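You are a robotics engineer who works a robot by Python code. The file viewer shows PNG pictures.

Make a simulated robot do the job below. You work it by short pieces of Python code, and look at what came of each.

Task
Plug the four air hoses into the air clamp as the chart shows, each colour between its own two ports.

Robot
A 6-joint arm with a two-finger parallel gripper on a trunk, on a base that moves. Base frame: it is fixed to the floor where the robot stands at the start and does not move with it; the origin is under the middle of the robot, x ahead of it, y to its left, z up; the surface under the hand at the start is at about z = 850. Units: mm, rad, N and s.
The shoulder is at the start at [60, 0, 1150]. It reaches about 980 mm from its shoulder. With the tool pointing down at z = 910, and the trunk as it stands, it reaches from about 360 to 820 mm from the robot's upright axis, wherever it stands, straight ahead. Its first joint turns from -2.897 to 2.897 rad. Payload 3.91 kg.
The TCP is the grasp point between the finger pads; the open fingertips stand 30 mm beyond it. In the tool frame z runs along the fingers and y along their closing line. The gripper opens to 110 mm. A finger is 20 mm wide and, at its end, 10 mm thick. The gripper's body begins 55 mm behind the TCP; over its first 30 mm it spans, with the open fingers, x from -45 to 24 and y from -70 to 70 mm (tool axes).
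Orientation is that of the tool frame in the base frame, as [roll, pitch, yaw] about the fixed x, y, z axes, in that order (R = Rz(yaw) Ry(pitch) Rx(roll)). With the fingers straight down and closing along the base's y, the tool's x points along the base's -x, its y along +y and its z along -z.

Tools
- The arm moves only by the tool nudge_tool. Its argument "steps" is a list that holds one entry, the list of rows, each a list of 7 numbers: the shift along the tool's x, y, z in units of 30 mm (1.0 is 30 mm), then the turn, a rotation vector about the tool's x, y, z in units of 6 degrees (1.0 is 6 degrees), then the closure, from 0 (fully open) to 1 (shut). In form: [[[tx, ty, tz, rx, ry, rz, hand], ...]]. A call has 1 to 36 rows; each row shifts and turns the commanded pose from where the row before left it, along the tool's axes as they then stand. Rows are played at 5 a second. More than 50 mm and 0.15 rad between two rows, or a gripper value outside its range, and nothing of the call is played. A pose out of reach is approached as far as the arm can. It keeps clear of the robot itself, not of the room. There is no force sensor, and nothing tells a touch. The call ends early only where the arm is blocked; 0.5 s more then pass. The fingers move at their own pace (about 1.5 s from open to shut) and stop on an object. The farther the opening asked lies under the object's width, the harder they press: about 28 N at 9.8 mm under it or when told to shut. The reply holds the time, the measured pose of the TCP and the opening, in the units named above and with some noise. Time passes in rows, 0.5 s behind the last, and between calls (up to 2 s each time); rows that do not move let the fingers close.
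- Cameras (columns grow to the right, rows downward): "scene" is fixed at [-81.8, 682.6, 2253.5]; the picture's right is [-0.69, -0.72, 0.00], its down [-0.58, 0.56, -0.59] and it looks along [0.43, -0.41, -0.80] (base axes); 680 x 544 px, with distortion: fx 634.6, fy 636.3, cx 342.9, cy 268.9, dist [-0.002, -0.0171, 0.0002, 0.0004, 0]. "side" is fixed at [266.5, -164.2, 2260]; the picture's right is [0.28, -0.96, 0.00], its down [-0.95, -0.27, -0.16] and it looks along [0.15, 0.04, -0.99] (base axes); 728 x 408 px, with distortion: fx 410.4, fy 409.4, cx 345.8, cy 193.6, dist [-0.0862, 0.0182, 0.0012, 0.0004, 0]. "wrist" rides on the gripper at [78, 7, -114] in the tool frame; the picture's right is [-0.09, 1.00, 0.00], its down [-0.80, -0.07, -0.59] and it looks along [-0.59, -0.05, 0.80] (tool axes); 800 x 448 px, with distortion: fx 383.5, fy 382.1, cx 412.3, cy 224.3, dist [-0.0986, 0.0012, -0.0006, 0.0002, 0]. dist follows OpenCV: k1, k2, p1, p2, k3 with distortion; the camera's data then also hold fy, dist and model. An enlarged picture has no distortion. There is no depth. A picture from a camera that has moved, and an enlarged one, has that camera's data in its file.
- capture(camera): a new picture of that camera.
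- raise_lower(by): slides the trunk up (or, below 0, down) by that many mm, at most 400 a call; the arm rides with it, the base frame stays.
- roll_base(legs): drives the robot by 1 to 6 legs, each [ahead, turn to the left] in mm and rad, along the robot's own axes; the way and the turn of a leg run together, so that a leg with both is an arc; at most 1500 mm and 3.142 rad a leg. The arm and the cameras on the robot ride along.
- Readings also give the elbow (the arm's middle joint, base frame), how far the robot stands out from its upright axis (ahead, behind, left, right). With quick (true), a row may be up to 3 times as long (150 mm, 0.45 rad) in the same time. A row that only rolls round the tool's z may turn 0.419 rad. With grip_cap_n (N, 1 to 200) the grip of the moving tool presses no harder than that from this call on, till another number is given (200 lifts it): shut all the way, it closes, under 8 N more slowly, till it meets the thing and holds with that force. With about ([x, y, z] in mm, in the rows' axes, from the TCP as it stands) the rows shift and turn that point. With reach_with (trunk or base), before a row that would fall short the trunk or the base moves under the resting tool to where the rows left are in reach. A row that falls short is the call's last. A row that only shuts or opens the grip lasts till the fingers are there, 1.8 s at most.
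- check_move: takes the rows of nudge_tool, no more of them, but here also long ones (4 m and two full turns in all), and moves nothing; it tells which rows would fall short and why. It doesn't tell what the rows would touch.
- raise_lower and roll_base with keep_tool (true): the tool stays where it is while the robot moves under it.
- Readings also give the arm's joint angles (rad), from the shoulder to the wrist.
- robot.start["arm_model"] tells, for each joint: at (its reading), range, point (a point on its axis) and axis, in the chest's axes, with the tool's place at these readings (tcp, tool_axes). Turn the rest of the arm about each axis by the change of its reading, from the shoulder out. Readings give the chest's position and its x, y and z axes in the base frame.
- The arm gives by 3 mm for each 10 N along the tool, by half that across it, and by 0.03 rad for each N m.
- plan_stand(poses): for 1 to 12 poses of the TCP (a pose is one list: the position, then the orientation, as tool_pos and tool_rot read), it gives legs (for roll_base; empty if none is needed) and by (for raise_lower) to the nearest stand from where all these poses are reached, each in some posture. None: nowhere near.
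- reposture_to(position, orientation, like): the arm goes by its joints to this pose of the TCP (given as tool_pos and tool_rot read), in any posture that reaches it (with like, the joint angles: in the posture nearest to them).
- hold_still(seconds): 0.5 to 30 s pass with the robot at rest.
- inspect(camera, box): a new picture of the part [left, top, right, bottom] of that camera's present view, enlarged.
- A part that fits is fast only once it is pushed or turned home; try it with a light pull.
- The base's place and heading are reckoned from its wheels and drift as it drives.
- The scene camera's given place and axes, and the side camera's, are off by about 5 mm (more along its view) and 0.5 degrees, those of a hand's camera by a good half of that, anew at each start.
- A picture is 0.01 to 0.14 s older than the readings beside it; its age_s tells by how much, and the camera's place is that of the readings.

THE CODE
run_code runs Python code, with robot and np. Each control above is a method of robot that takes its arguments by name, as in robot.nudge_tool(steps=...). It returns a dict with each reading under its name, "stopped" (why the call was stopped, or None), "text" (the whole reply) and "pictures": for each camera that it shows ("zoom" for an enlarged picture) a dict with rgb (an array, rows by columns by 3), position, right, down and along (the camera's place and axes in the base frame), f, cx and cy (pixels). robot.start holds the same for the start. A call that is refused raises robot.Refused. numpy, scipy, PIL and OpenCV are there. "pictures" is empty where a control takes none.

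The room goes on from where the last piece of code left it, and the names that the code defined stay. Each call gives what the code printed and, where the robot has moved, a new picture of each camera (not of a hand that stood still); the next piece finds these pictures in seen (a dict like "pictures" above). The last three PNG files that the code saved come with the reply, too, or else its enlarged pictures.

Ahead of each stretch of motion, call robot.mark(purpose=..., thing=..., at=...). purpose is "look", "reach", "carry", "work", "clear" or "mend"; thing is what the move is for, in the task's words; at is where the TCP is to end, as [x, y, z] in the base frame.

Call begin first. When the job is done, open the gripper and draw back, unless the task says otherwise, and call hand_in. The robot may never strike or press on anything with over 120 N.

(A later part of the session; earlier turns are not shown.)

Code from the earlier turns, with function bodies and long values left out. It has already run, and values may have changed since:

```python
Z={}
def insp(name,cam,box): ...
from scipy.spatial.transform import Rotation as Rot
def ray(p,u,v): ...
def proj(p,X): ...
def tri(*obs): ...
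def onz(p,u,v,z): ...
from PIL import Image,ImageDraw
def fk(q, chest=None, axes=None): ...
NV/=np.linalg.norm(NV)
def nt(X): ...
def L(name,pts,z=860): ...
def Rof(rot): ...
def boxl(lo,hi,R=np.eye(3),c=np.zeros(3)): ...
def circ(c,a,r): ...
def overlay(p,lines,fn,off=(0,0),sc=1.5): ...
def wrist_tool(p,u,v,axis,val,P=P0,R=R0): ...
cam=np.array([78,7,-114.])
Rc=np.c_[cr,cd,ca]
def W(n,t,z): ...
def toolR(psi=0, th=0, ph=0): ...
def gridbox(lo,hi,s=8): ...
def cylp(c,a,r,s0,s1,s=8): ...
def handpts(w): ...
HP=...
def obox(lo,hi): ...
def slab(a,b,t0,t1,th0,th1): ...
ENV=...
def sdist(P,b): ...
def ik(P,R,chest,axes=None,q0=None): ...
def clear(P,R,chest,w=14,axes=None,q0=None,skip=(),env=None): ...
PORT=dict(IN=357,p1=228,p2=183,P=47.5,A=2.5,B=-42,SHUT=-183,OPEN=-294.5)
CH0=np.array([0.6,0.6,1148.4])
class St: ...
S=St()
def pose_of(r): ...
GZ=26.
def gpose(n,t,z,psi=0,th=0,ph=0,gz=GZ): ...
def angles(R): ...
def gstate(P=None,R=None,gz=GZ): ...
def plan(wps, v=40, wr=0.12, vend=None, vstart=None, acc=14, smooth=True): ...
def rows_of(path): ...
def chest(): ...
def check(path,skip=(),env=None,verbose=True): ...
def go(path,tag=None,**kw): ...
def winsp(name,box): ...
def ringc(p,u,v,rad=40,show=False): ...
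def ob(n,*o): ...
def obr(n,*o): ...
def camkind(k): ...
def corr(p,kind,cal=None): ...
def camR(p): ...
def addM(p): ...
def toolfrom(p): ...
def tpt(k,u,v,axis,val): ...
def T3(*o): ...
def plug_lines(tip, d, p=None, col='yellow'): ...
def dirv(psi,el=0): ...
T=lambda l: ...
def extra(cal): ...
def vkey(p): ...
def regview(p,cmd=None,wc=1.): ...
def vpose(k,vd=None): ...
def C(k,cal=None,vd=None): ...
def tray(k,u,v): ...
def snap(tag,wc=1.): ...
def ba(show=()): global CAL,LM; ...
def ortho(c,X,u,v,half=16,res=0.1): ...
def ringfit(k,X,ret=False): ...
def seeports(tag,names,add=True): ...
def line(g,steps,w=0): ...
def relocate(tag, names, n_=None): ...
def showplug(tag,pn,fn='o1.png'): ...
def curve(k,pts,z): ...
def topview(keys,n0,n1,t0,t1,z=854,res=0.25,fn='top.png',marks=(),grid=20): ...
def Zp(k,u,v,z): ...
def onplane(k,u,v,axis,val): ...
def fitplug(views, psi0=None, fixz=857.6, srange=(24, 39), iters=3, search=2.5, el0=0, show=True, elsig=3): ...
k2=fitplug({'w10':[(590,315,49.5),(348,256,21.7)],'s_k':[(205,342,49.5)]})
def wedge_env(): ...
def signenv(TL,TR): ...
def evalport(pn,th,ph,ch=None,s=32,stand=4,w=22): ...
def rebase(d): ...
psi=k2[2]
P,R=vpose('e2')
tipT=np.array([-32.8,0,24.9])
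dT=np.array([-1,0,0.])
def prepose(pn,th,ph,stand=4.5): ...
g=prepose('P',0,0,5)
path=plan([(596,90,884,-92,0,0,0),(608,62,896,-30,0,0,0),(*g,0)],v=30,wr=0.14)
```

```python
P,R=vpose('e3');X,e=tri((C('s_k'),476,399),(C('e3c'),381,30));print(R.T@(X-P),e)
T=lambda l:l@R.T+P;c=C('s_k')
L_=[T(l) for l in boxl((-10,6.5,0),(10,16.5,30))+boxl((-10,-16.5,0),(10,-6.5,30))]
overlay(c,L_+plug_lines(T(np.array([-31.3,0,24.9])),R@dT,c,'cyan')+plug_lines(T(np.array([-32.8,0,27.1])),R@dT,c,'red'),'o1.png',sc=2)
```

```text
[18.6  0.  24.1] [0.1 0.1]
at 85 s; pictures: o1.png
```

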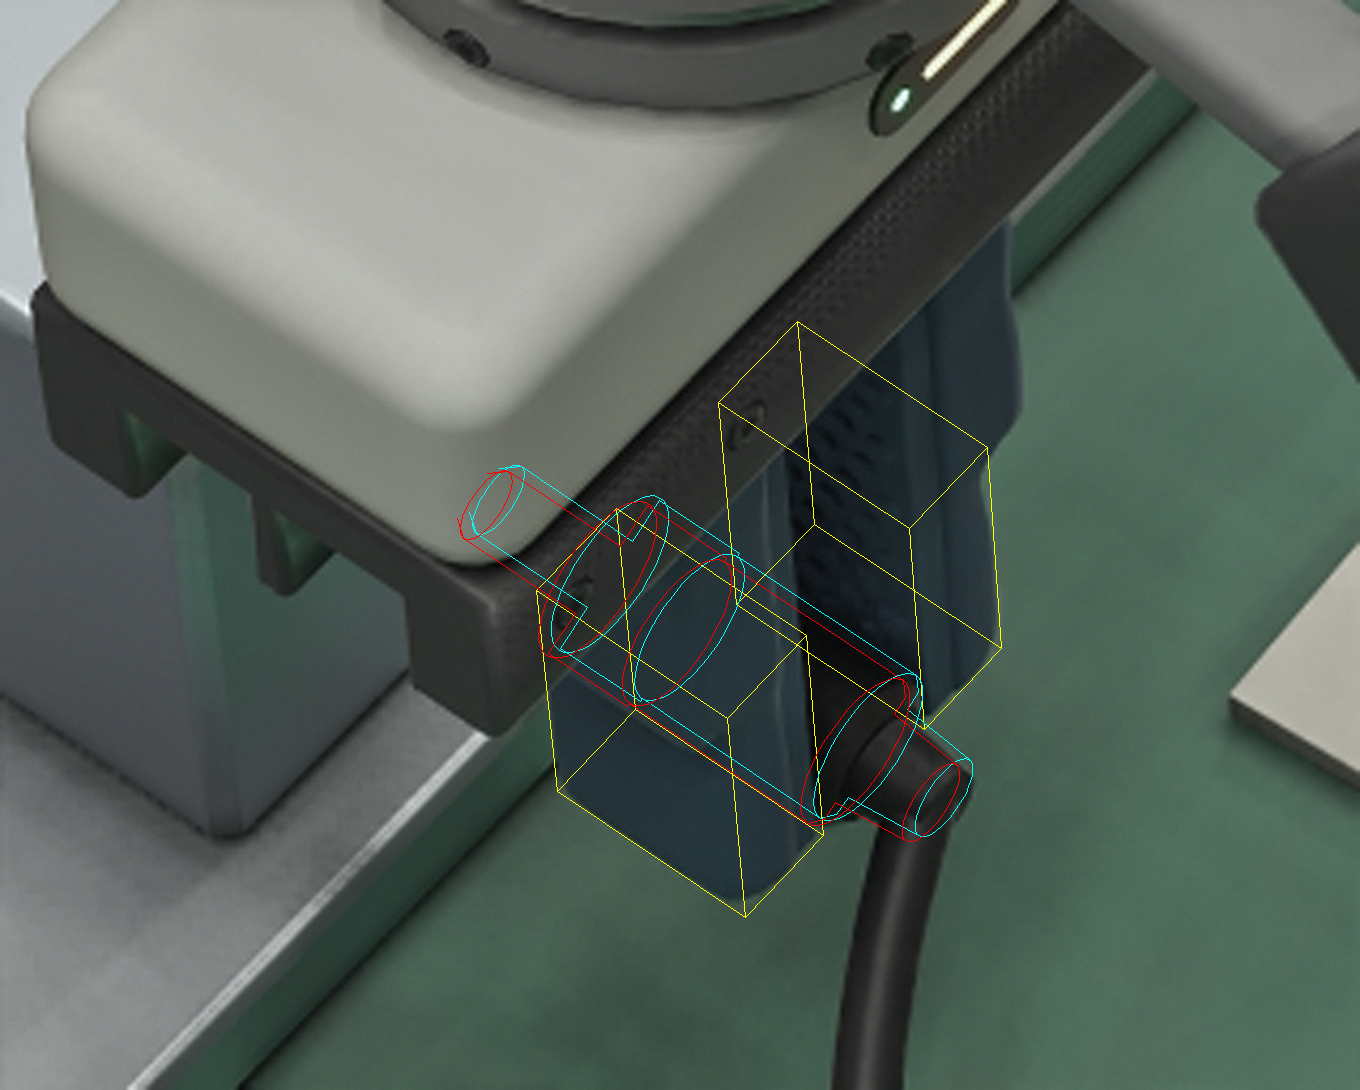

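```python
tipT=np.array([-31.4,0,24.8])
def tiperr(tag,pn):
    P,R=vpose(tag);return nt(P+R@tipT)-nt(LM[pn])
def shifted(P,R,dn,dt=0,dz=0,dth=0):
    # shift in the rail frame, lean dth (deg) about the plug's grip point
    G=P+R[:,2]*GZ;R2=R@Rot.from_euler('y',dth,degrees=True).as_matrix()
    return G+W(dn,dt,dz)-R2[:,2]*GZ,R2
def insert(tag,pn,rings,thing,over=6.8):
    e=tiperr(tag,pn);P,R=S.P.copy(),S.R.copy();print('err',e)
    seat=13-e[0];S.seat=shifted(P,R,seat,-e[1],-e[2])
    robot.mark(purpose="work",thing=thing,at=S.seat[0].round().tolist())
    d=[max(-e[0]-4,0.5)]+list(np.arange(-e[0]-1.5,-e[0]+6.1,2.5))
    go([(*shifted(P,R,x,-e[1],-e[2]),0) for x in d])
    snap(tag+'i',0.3);relocate(tag+'i',rings);e2=tiperr(tag+'i',pn);print('after entry',e2)
    if e2[0]<3.5:print('LAG: stop');return False
    d=[(-4,0),(-1,-0.4),(2,-0.7),(4.5,-0.9),(over,-1.0),(over,-1.0)]
    go([(*shifted(*S.seat,x,0,0,a),0) for x,a in d])
    snap(tag+'h',0.01);relocate(tag+'h',rings);print('pressed',tiperr(tag+'h',pn));return True
def tug(tag,pn,rings):
    go([(*shifted(*S.seat,x,0,0,a),0) for x,a in[(2.5,-0.4),(-1,0.1),(-3.3,0.5)]])
    snap(tag+'p',0.01);relocate(tag+'p',rings);return showplug(tag+'p',pn)
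rings=['p1','A','B','SHUT']
if insert('e3','P',rings,"push black hose into valve port P"):showplug('e3h','P')
```

```text
err [-6.9  0.8 -0.3]
t 86.2 cmd [641.   46.7 891.6   0.1   0.   -0. ] meas [640.9  47.6 893.3   0.2   0.2  -0. ] w 12.6 chest [-0.4, -1.0, 1150.2]
cam-derived [639.6  47.4 892.9   0.4   0.2   0.1] fused [640.3  47.4 892.9   0.3   0.2   0. ]
rings [('p1', np.float64(8.95), 72), ('A', np.float64(8.91), 63), ('B', np.float64(8.93), 72), ('SHUT', np.float64(8.98), 72)] res 0.6 G [639.3  47.5 892.8   0.3   0.2   0.1]
after entry [4.8 0.1 1.5]
t 87.4 cmd [654.8  46.7 891.6   0.1  -1.   -0. ] meas [646.8  46.8 893.5   0.5   0.2  -0.3] w 12.6 chest [-1.6, 0.4, 1150.4]
cam-derived [647.   46.5 892.    0.6   0.2  -0.3] fused [647.   46.7 892.8   0.5   0.2  -0.3]
rings [('p1', np.float64(9.04), 72), ('A', np.float64(8.97), 72), ('B', np.float64(8.98), 72)] res 0.3 G [646.8  47.3 892.6   0.6   0.2  -0.3]
pressed [12.2  0.   1.4]
tip - port (n,t,z) [12.2  0.   1.4] dir [100.    1.   -0.3]
at 87 s; pictures: scene, wrist, side, o1.png
```

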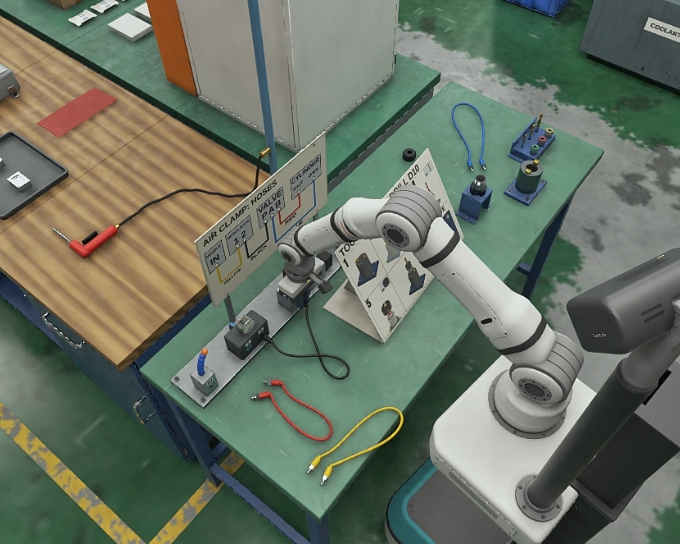

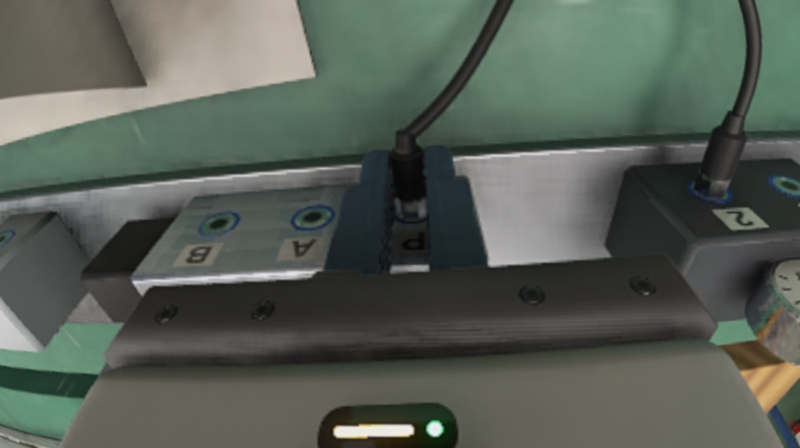

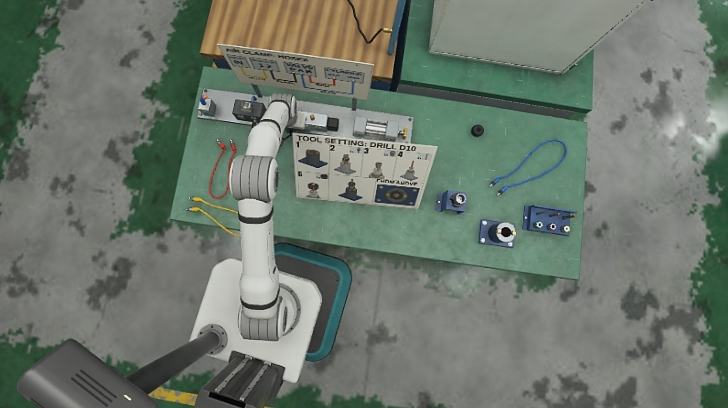

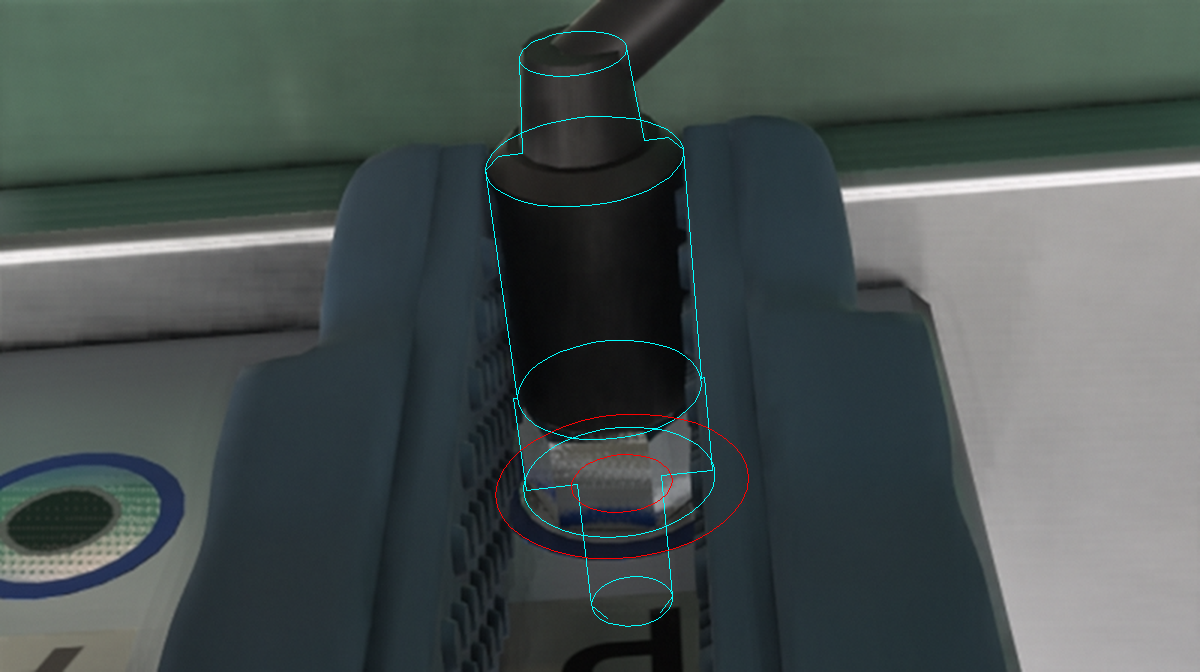

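```python
def reseat(tag):
    # unloaded pose = where the hand stands with the plug home
    P,R=vpose(tag);G=P+R[:,2]*GZ;G0=S.seat[0]+S.seat[1][:,2]*GZ;d=nt(G-G0);print('reseat',d);S.seat=shifted(*S.seat,*d)
reseat('e3h');tug('e3','P',rings)
```

```text
reseat [-1.2  0.5  1. ]
t 88.3 cmd [643.5  47.3 892.6   0.1   0.5   0. ] meas [646.8  46.9 893.4   0.2   0.1   0. ] w 12.6 chest [1.4, 1.0, 1150.0]
cam-derived [647.   47.4 892.7   0.3   0.1  -0. ] fused [646.9  47.2 893.    0.2   0.1  -0. ]
rings [('A', np.float64(8.97), 72), ('B', np.float64(8.99), 71)] res 0.2 G [646.8  47.4 892.6   0.2   0.1  -0. ]
tip - port (n,t,z) [12.3 -0.   1.4] dir [100.    0.4  -0.2]
at 88 s; pictures: scene, wrist, side, o1.png
```

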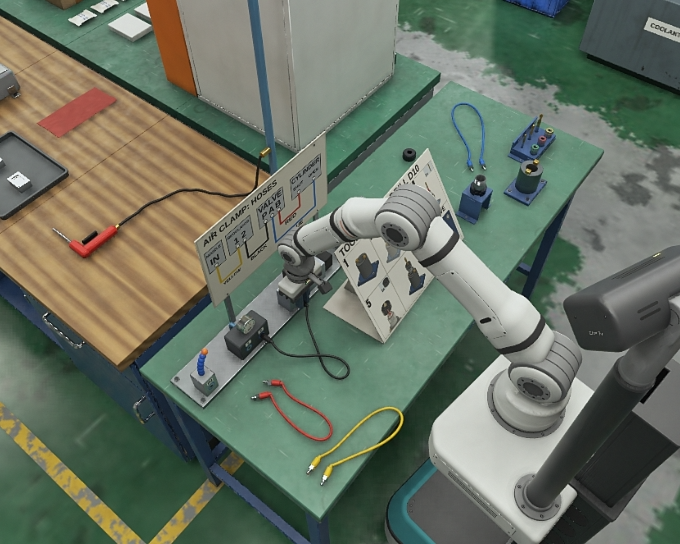

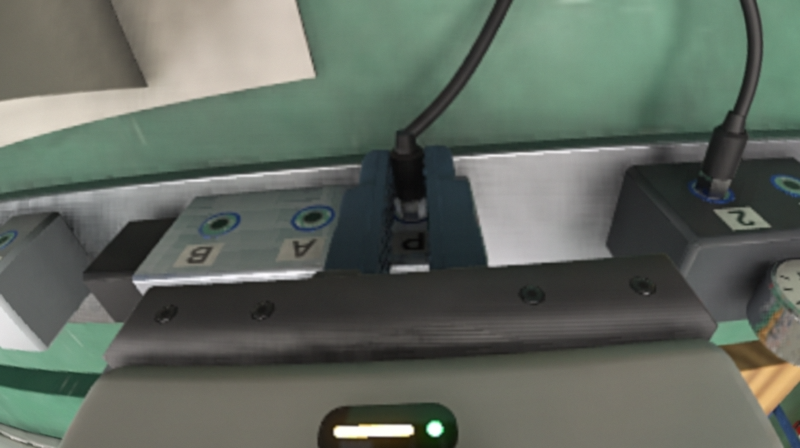

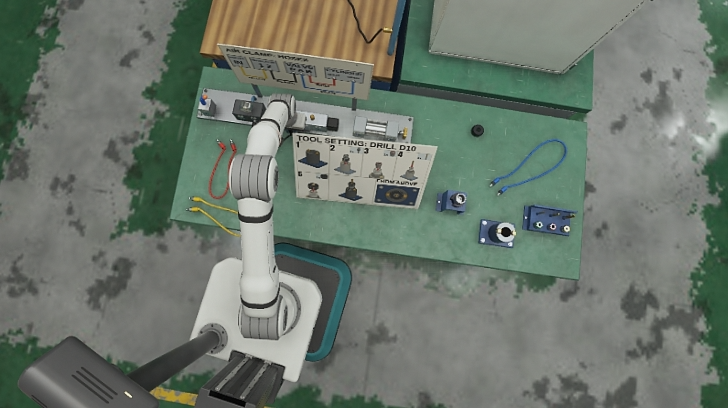

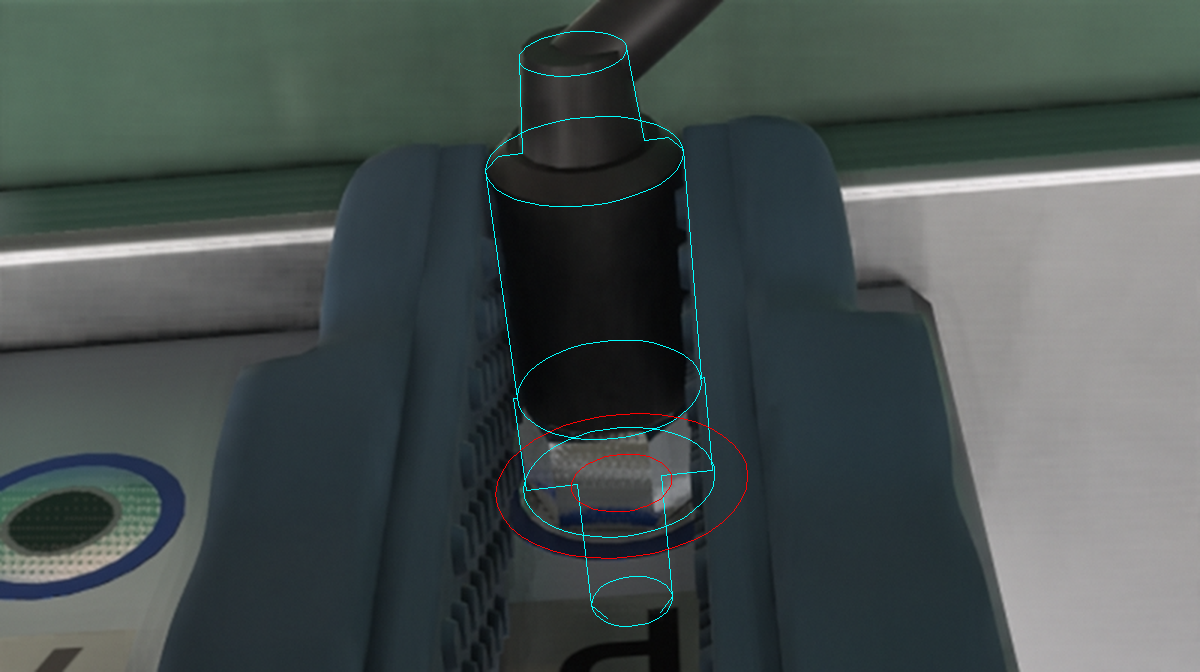

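```python
insp('s_h','scene',[265,225,355,315]);insp('d_h','side',[250,85,320,145])
def model_lines(P,R,q=None,chs=None):
    T=lambda l:l@R.T+P
    L=[(T(l),'red') for l in boxl((-24,-56,-106),(24,56,-55))]+[(T(l),'cyan') for l in boxl((-45,-26,-110),(-24,26,-62))]+[(T(l),'magenta') for l in boxl((-13,-13,-25),(13,13,1),Rc,cam)]
    L+=[(T(circ((0,0,z),(0,0,1),37)),'orange') for z in(-106,-175)]
    if q is not None:
        pts,axs,tcp,_=fk(q,*chs);pts=pts+(P-tcp)
        L+=[(circ(pts[5]+s*axs[5],axs[5],36),'lime') for s in(-37,37)]+[(circ(pts[5]-s*axs[4],axs[4],38),'blue') for s in(30,110,200)]
    return L
P,R=vpose('e3p');L_=model_lines(P,R,S.last['joint angles'],chest())
overlay(C('s_h'),L_,'o1.png');overlay(C('d_h'),L_,'o2.png')
P,R=vpose('wrist0');overlay(C('d_hand'),model_lines(P,R,robot.start['joint angles'],(CH0,None)),'o3.png')
```

```text
at 88 s; pictures: o1.png, o2.png, o3.png
```

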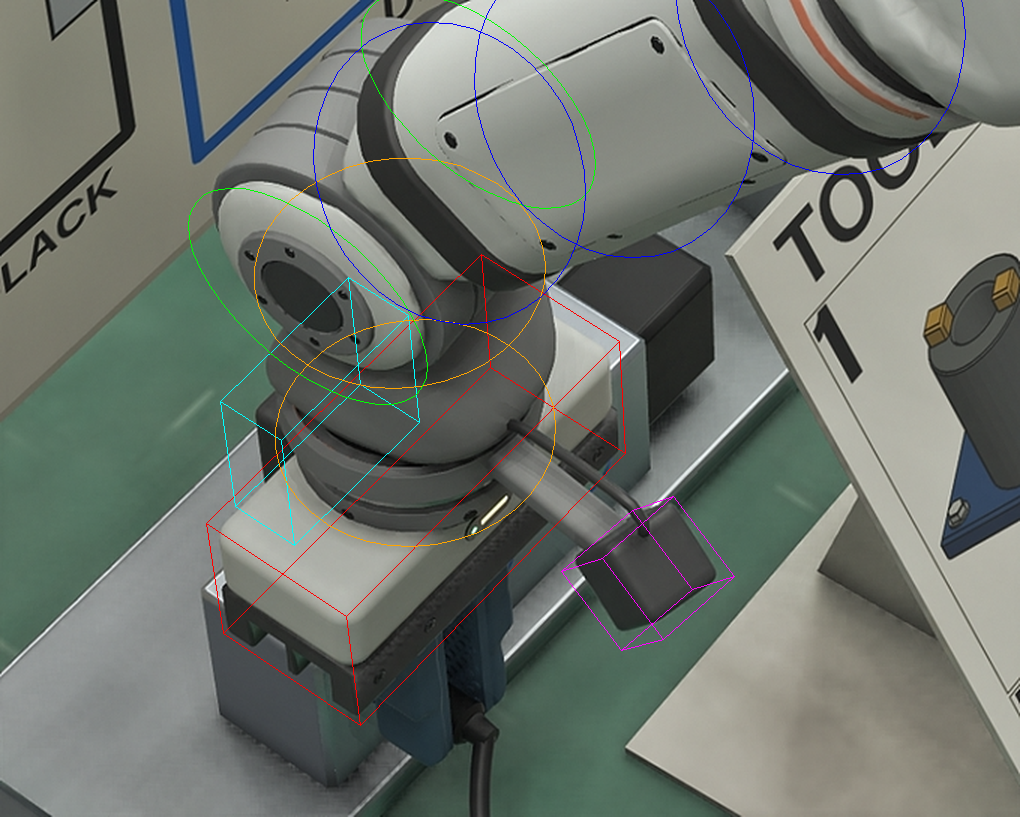

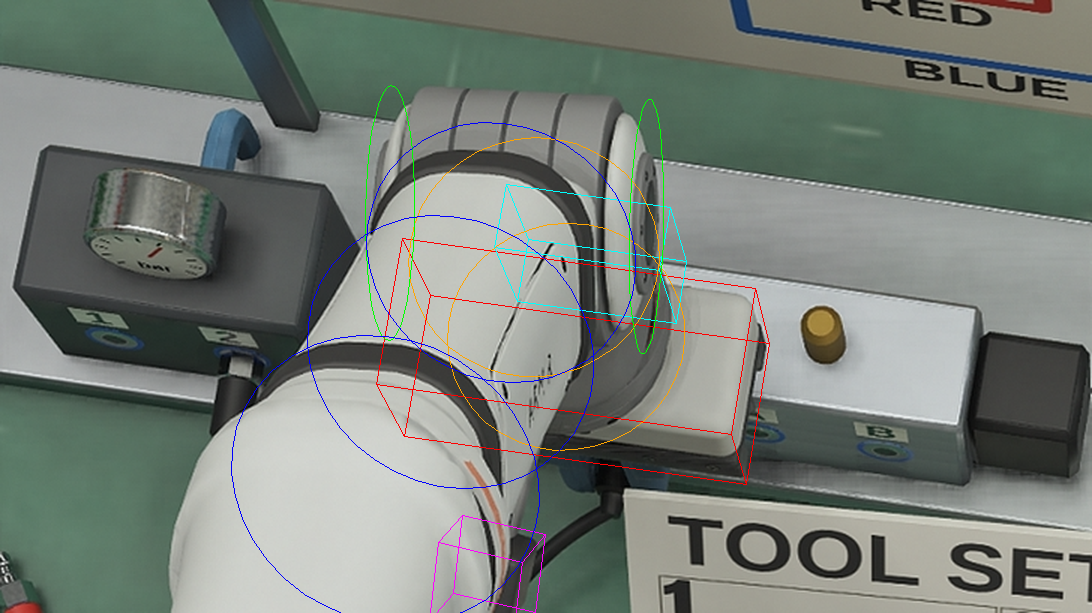

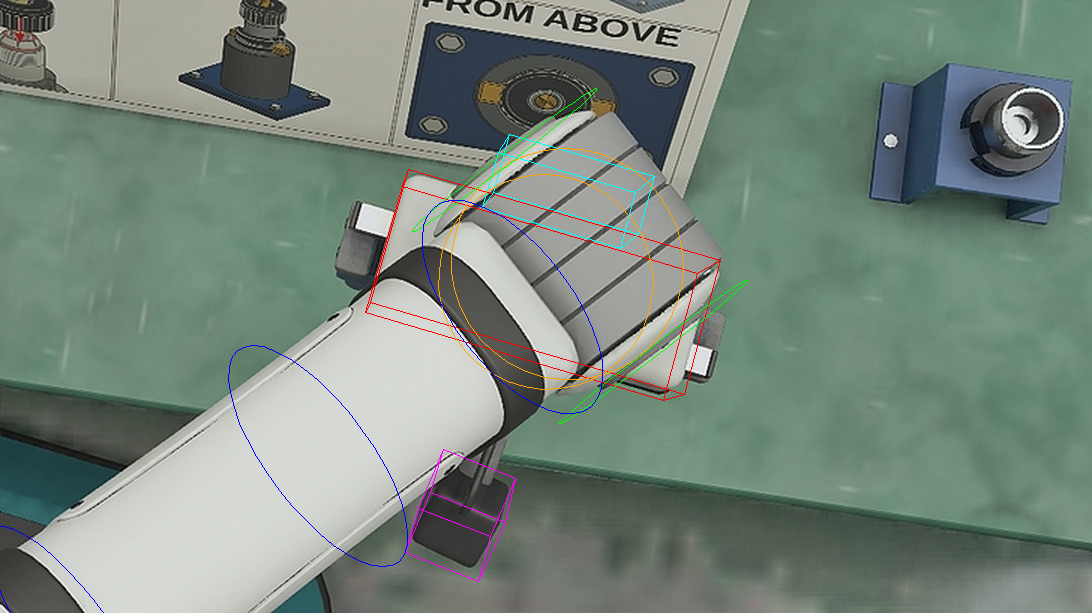

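```python
def plugbox(pn):return obox((629,PORT[pn]-7.5,885),(666,PORT[pn]+7.5,900))
ENV['plugP']=plugbox('P');ENV['plug2']=plugbox('p2')
ENV['valve']=obox((666,-70,850),(714,76,921));ENV['solen']=obox((672,-112,850),(710,-70,915))
for pn,ths,phs in [('B',range(-10,21,5),range(0,46,10)),('SHUT',range(10,26,3),range(-30,11,10))]:
    best=[]
    for th in ths:
        for ph in phs:
            o=evalport(pn,th,ph,s=34,w=20);o2=[x for x in o if not(x[1]=='finger' and x[2] in('valve','cyl') and x[0]>2)]
            best.append((o2[0][0],th,ph,o))
    best.sort(reverse=True);print(pn)
    for b in best[:7]:print('   ',b[1:])
```

```text
B
    (-10, 40, [(10.6, 'finger', 'valve'), (11.5, 'body', 'valve'), (12.2, 'body', 'btn1'), (16.6, 'finger', 'rail')])
    (15, 0, [(3.4, 'finger', 'valve'), (11.2, 'finger', 'solen'), (12.1, 'cam', 'sign'), (12.4, 'body', 'btn2')])
    (-10, 30, [(9.6, 'cam', 'sign'), (10.6, 'finger', 'valve'), (15.2, 'body', 'btn1'), (19.0, 'finger', 'solen')])
    (-5, 30, [(7.8, 'body', 'btn1'), (10.8, 'finger', 'valve'), (15.6, 'cam', 'sign'), (15.7, 'body', 'valve')])
    (5, 20, [(4.4, 'cam', 'sign'), (7.6, 'finger', 'valve'), (10.1, 'body', 'btn1'), (16.2, 'body', 'btn2')])
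    (10, 10, [(4.3, 'cam', 'sign'), (5.0, 'finger', 'valve'), (6.2, 'body', 'btn1'), (12.5, 'body', 'btn2')])
    (-5, 40, [(3.9, 'body', 'btn1'), (4.3, 'body', 'valve'), (10.8, 'finger', 'valve'), (16.2, 'finger', 'rail')])
SHUT
    (13, 10, [(2.1, 'finger', 'cyl'), (4.2, 'cam', 'sign'), (10.4, 'cam', 'strut'), (13.4, 'finger', 'strut')])
    (13, -10, [(2.1, 'finger', 'cyl'), (2.4, 'cam', 'sign'), (7.3, 'cam', 'strut'), (11.6, 'finger', 'strut')])
    (13, 0, [(2.0, 'cam', 'sign'), (3.0, 'finger', 'cyl'), (9.7, 'cam', 'strut'), (12.5, 'finger', 'strut')])
    (16, 0, [(1.1, 'finger', 'cyl'), (6.5, 'wrist', 'chart'), (8.2, 'cam', 'sign'), (12.6, 'finger', 'strut')])
    (13, -20, [(0.8, 'finger', 'cyl'), (3.5, 'cam', 'strut'), (4.2, 'cam', 'sign'), (10.7, 'finger', 'strut')])
    (16, 10, [(0.2, 'finger', 'cyl'), (10.5, 'cam', 'sign'), (12.0, 'wrist', 'chart'), (13.5, 'finger', 'strut')])
    (16, -10, [(0.2, 'finger', 'cyl'), (2.6, 'wrist', 'chart'), (8.6, 'cam', 'sign'), (11.6, 'finger', 'strut')])
at 88 s; pictures: none, as the robot has not moved
```

```python
insp('s_k','scene',[245,368,295,408]);insp('d_k','side',[208,130,252,160]);winsp('w11',[0,200,150,360])
```

```text
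at 88 s; pictures: 224_zoom.png, 225_zoom.png, 226_zoom.png
```

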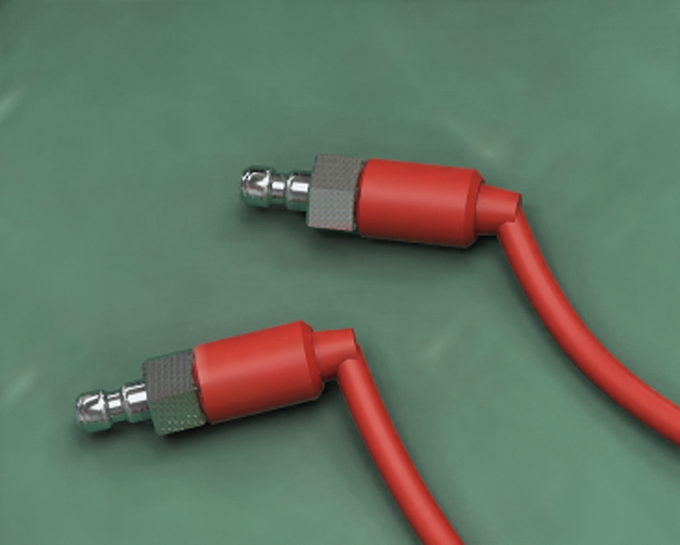

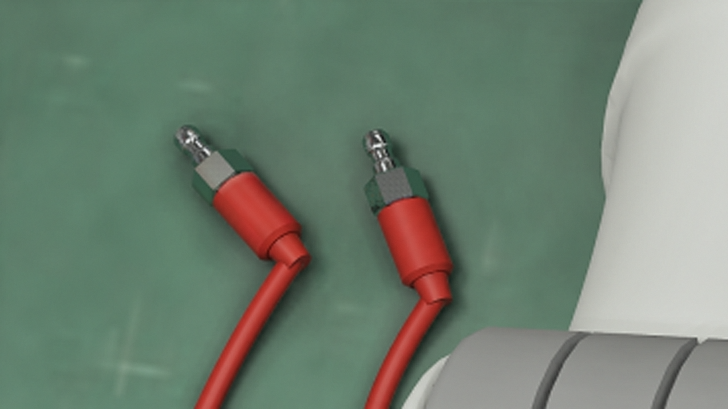

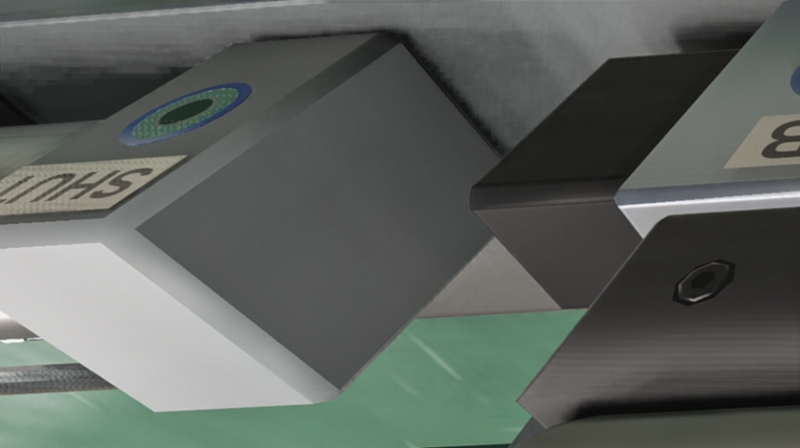

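```python
print('cyl face top',onplane('w11',104,217,0,665.9),'top',onplane('w11',102,242,0,669.5),'face bottom',onplane('w11',378,32,0,665.9),'valve',onplane('w11',617,192,0,665.9))
r1=fitplug({'s_k':[(242,186,0.5),(518,212,49.5),(358,197,21.7)],'d_k':[(373,133,0.5),(437,299,49.5)]})
r2=fitplug({'s_k':[(78,414,0.5),(353,350,49.5)],'d_k':[(181,130,0.5),(298,262,49.5)]},show=False)
```

```text
cyl face top [ 665.9 -164.2  922.8] top [ 669.5 -165.1  925.3] face bottom [ 665.9 -164.5  864.8] valve [665.9 -67.9 925. ]
tip [593.2 264.2 856.7] psi 31.5 el -0.9 r 6.78 grip(32) [566.  247.5 857.2] rms 0.42 32
tip [586.5 314.6 856.3] psi 51.1 el -2.3 r 6.76 grip(32) [566.4 289.7 857.7] rms 0.26 32
at 88 s; pictures: fit.png
```

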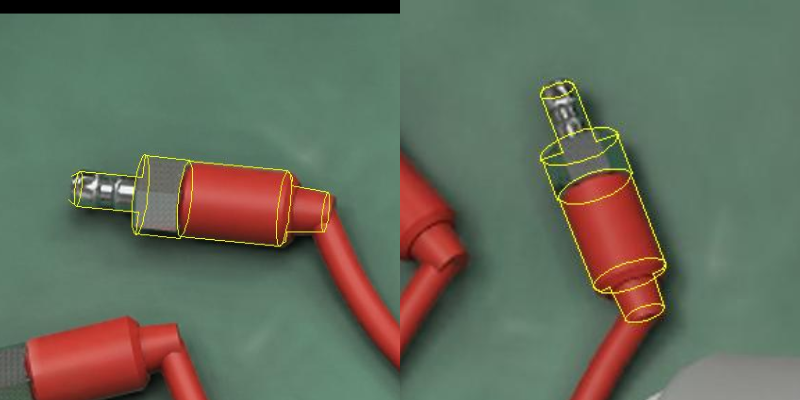

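```python
ENV['valve']=obox((666,-70,850),(714,76,926));ENV['cyl']=obox((666,-316,850),(720,-160,926))
def release(thing,w=24):
    robot.mark(purpose="clear",thing=thing,at=(S.seat[0]+[0,0,25]).round().tolist())
    go([(*S.seat,0),(*S.seat,w)])
def grasp_g(pl,s,th,z=857.6):
    g=nt(pl[0]-s*pl[1]);return np.array([g[0],g[1],z,pl[2],th,0])
g=grasp_g(r1,36,15);print(g)
release("black hose, second plug")
robot.mark(purpose="reach",thing="red hose, first plug",at=gpose(*g)[0].round().tolist())
up=-toolR(*g[3:])[:,2];h=g.copy();h[:3]+=nt(up)*22
path=plan([(638,52,916,0,0,0,24),(590,170,925,20,10,0,27),(*h,28),(*g,28)],v=40,vend=2)
check(path,skip=[('finger','table')])
r=go(path);snap('f1');winsp('f1c',[350,125,470,245])
overlay(C('f1c'),plug_lines(r1[0],r1[1],C('f1c'),'cyan'),'o1.png')
P,R=vpose('f1');print(R.T@(r1[0]-P))
```

```text
[562.6 245.4 857.6  31.5  15.    0. ]
t 89.1 cmd [646.8  47.3 892.6   0.1   0.   -0. ] meas [647.2  47.6 893.4   0.2   0.2   0. ] w 23.3 chest [-0.3, -0.5, 1149.6]
11 rows [((3.6, 0), ('finger', 'plugP')), ((12.6, 0), ('finger', 'valve')), ((31.5, 5), ('finger', 'plug2')), ((32.6, 0), ('finger', 'btn1')), ((33.7, 10), ('body', 'reg')), ((36.9, 1), ('wrist', 'sign')), ((37.6, 0), ('cam', 'sign'))] q end [-0.61, 0.99, 0.0, 1.45, -0.02, 0.97, -0.06]
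t 91.7 cmd [562.6 245.4 857.6  31.5  15.   -0. ] meas [562.3 245.7 858.7  31.7  15.2   0.1] w 27.8 chest [-0.3, -0.4, 1149.6]
cam-derived [562.3 244.8 858.5  31.8  15.1   0.2] fused [562.4 245.3 858.3  31.7  15.1   0.1]
[-35.3  -0.1  18.1]
at 92 s; pictures: scene, wrist, side, o1.png
```

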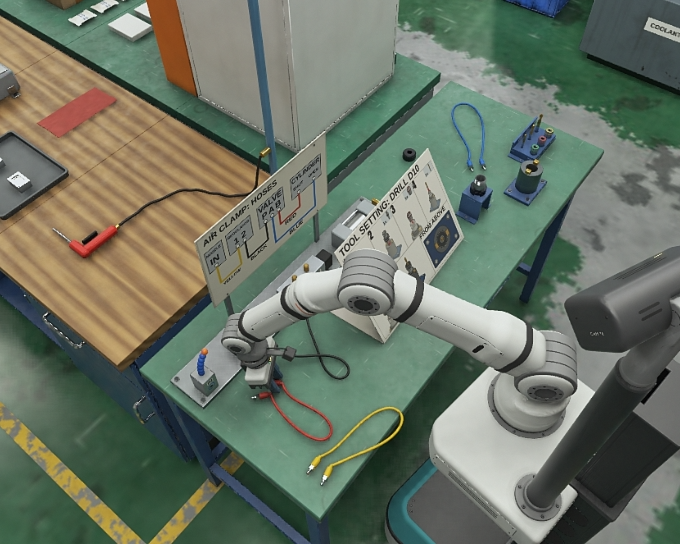

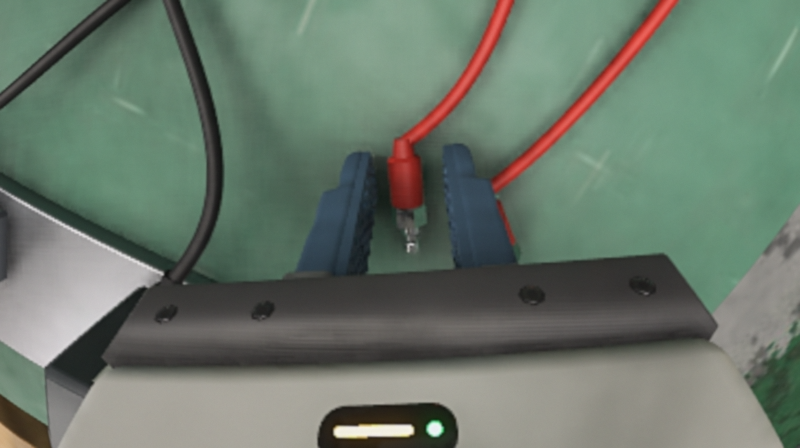

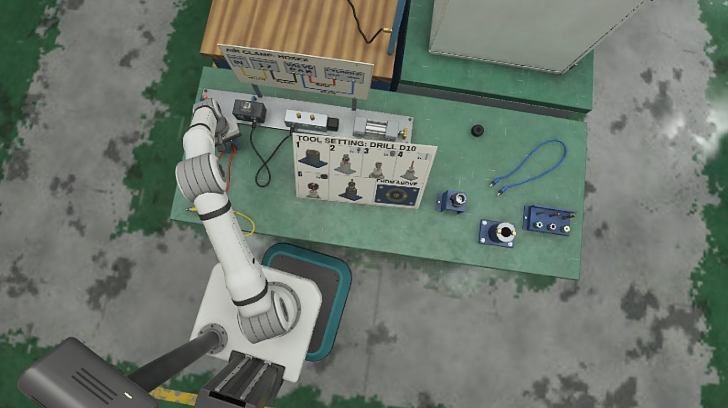

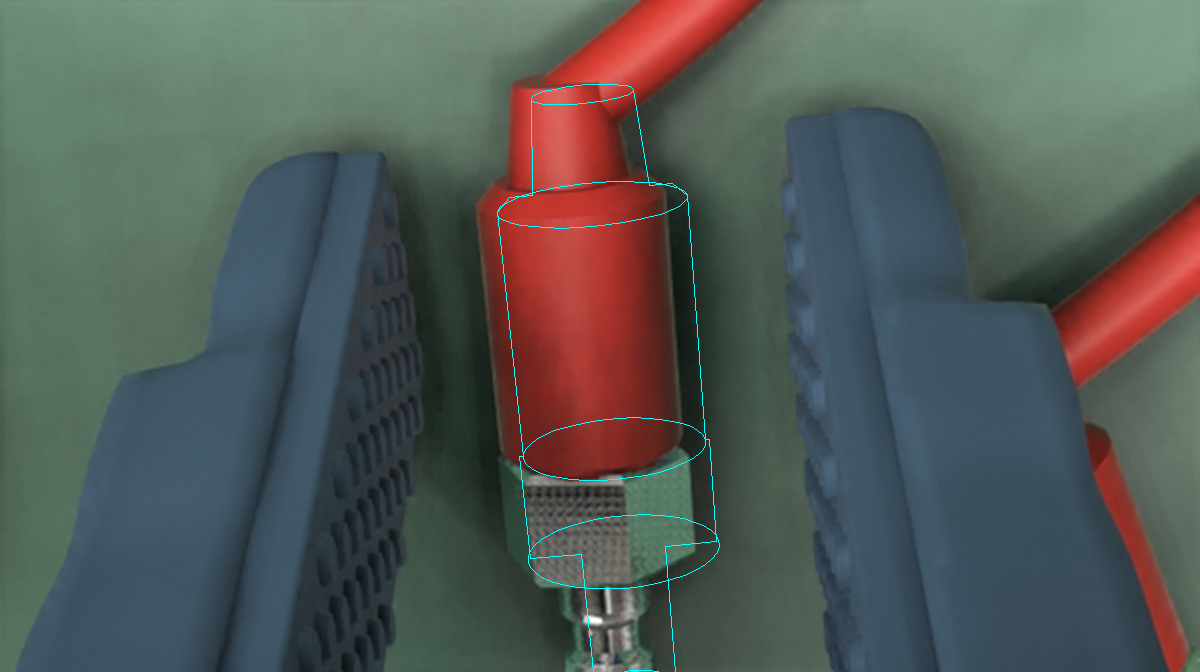

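```python
go([(S.P,S.R,0)]);snap('f2')
BOX=[345,125,475,265]
def showplug(tag,pn=None,fn='o1.png'):
    winsp(tag+'c',BOX);P,R=vpose(tag);c=C(tag+'c')
    overlay(c,plug_lines(P+R@tipT,R@dT,c,'cyan')+([(circ(LM[pn],NV,r),'red') for r in(4,10)] if pn else []),fn,sc=1.8)
    if pn:
        e=nt(P+R@tipT)-nt(LM[pn]);print('tip - port (n,t,z)',e,'dir',nt(R@dT)*100);return e
P,R=vpose('f2');dT=R.T@dirv(gstate(P,R)[3],0);tipT=R.T@(r1[0]-P);tipT[1]=0;tipT+=R.T@np.array([0,0,857.3-r1[0][2]]);print(tipT,dT)
showplug('f2')
```

```text
t 92.5 cmd [562.6 245.4 857.6  31.5  15.   -0. ] meas [562.7 247.  859.3  31.7  15.2   0.1] w 12.5 chest [-0.3, -0.4, 1149.5]
cam-derived [561.4 246.  858.4  31.8  15.1   0.1] fused [562.2 246.1 858.4  31.7  15.1   0.1]
[-35.   -0.   17.8] [-1.  -0.  -0.3]
at 93 s; pictures: scene, wrist, side, o1.png
```

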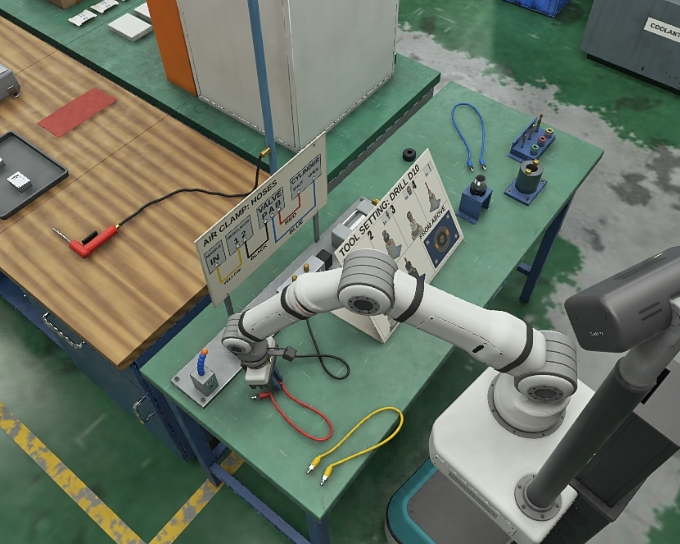

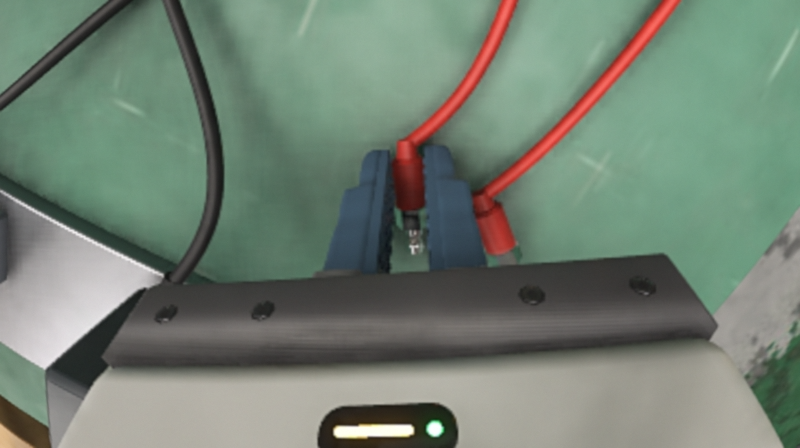

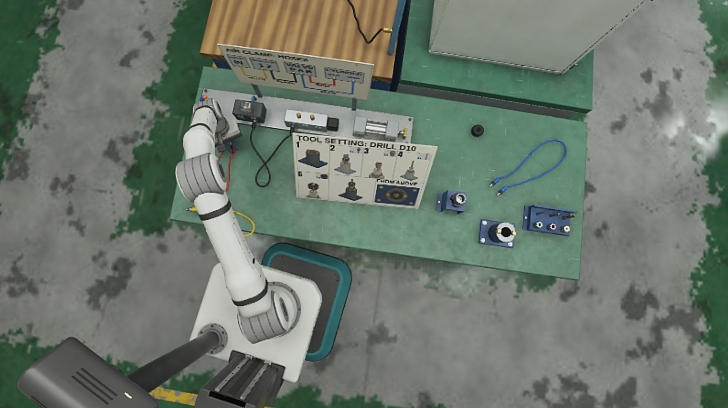

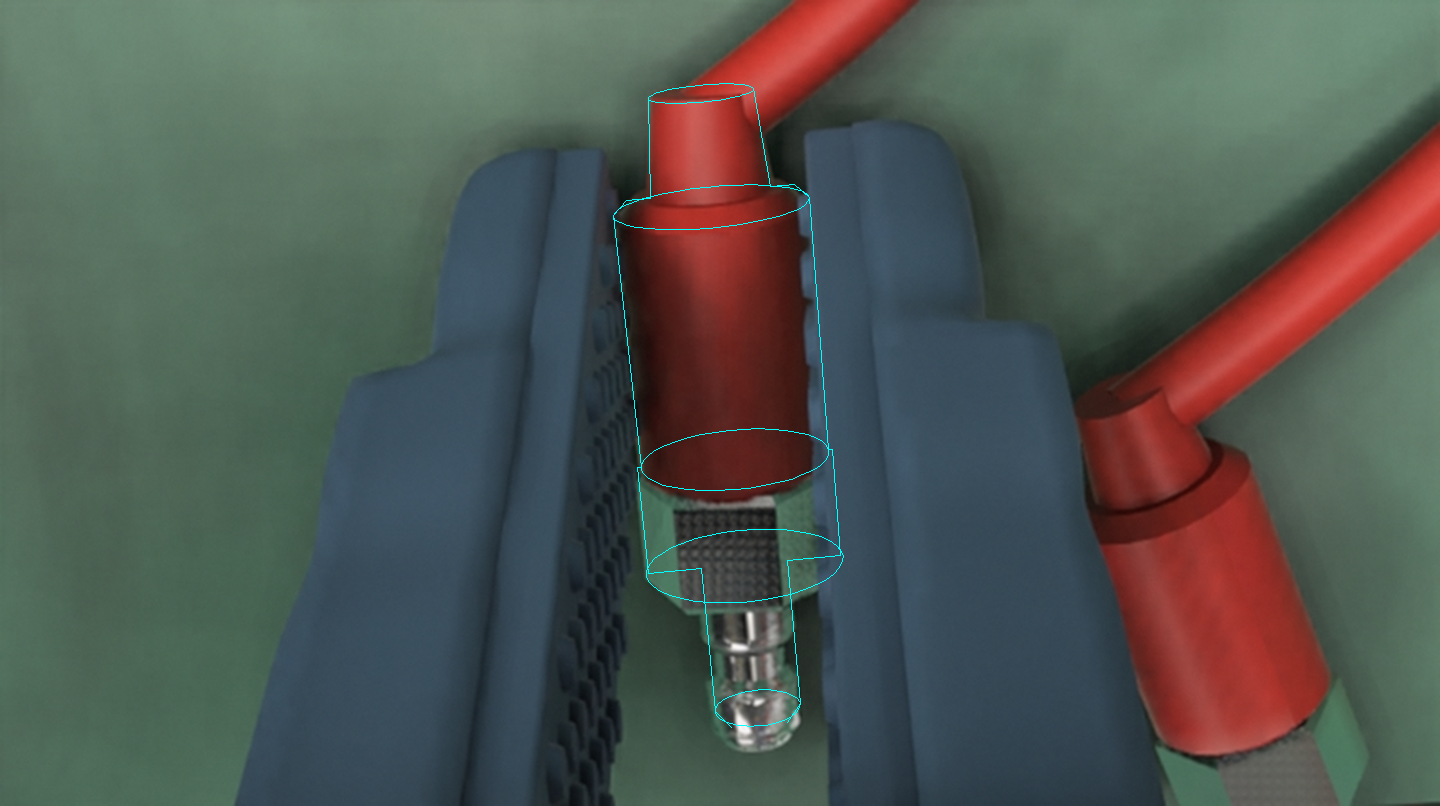

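```python
tipT=tipT+0.8*dT
def hold_plug(on=True):
    HP.pop('plug',None)
    if on:HP['plug']=np.vstack([cylp(tipT,-dT,3.3,0,13,4),cylp(tipT,-dT,7.5,13,50,6)])
hold_plug()
g=prepose('B',15,0,4.5);print(g)
path=plan([(566,232,915,27,15,0,0),(592,130,948,10,15,0,0),(614,55,928,0,15,0,0),(619,0,900,0,15,0,0),(*g,0)],v=30,acc=8)
check(path[1:],skip=[('finger','table'),('plug','table')]);print(robot.check_move(steps=[rows_of(path)])['text'])
for i in range(len(path)-7,len(path)):print(gstate(*path[i][:2]),clear(*path[i][:2],*chest()[:1],w=14)[0][:4])
```

```text
[624.6 -42.3 893.5   0.1  15.   -0. ]
15 rows [((1.2, 10), ('cam', 'sign')), ((4.7, 14), ('plug', 'valve')), ((7.3, 9), ('finger', 'plugP')), ((10.1, 9), ('plug', 'plugP')), ((14.8, 14), ('body', 'btn2')), ((18.9, 11), ('body', 'btn1')), ((20.5, 14), ('finger', 'strut'))] q end [-0.09, 0.93, 0.0, 1.45, -0.02, 1.02, -0.04]
every row is in reach
[614.4  51.7 926.7  -0.   15.   -0. ] [(14.9, 'plug', 'valve'), (18.2, 'plug', 'plugP'), (21.1, 'finger', 'plugP'), (38.2, 'plug', 'btn1')]
[616.7  27.  912.8  -0.   15.   -0. ] [(7.3, 'finger', 'plugP'), (10.1, 'plug', 'plugP'), (12.6, 'plug', 'valve'), (16.3, 'cam', 'sign')]
[618.4   5.8 901.7  -0.   15.   -0. ] [(1.2, 'cam', 'sign'), (10.9, 'plug', 'valve'), (17.3, 'finger', 'plugP'), (23.1, 'body', 'btn1')]
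[620.5 -12.9 897.2   0.   15.   -0. ] [(4.5, 'cam', 'sign'), (8.8, 'plug', 'valve'), (18.5, 'body', 'btn2'), (18.9, 'body', 'btn1')]
[622.4 -27.2 894.7   0.1  15.   -0. ] [(6.8, 'cam', 'sign'), (6.9, 'plug', 'valve'), (16.1, 'body', 'btn2'), (24.0, 'finger', 'valve')]
[623.8 -37.  893.7   0.1  15.   -0. ] [(5.5, 'plug', 'valve'), (8.1, 'cam', 'sign'), (15.1, 'body', 'btn2'), (22.4, 'finger', 'valve')]
[624.6 -42.3 893.5   0.1  15.   -0. ] [(4.7, 'plug', 'valve'), (8.6, 'cam', 'sign'), (14.8, 'body', 'btn2'), (20.5, 'finger', 'strut')]
at 93 s; pictures: scene, wrist, side
```

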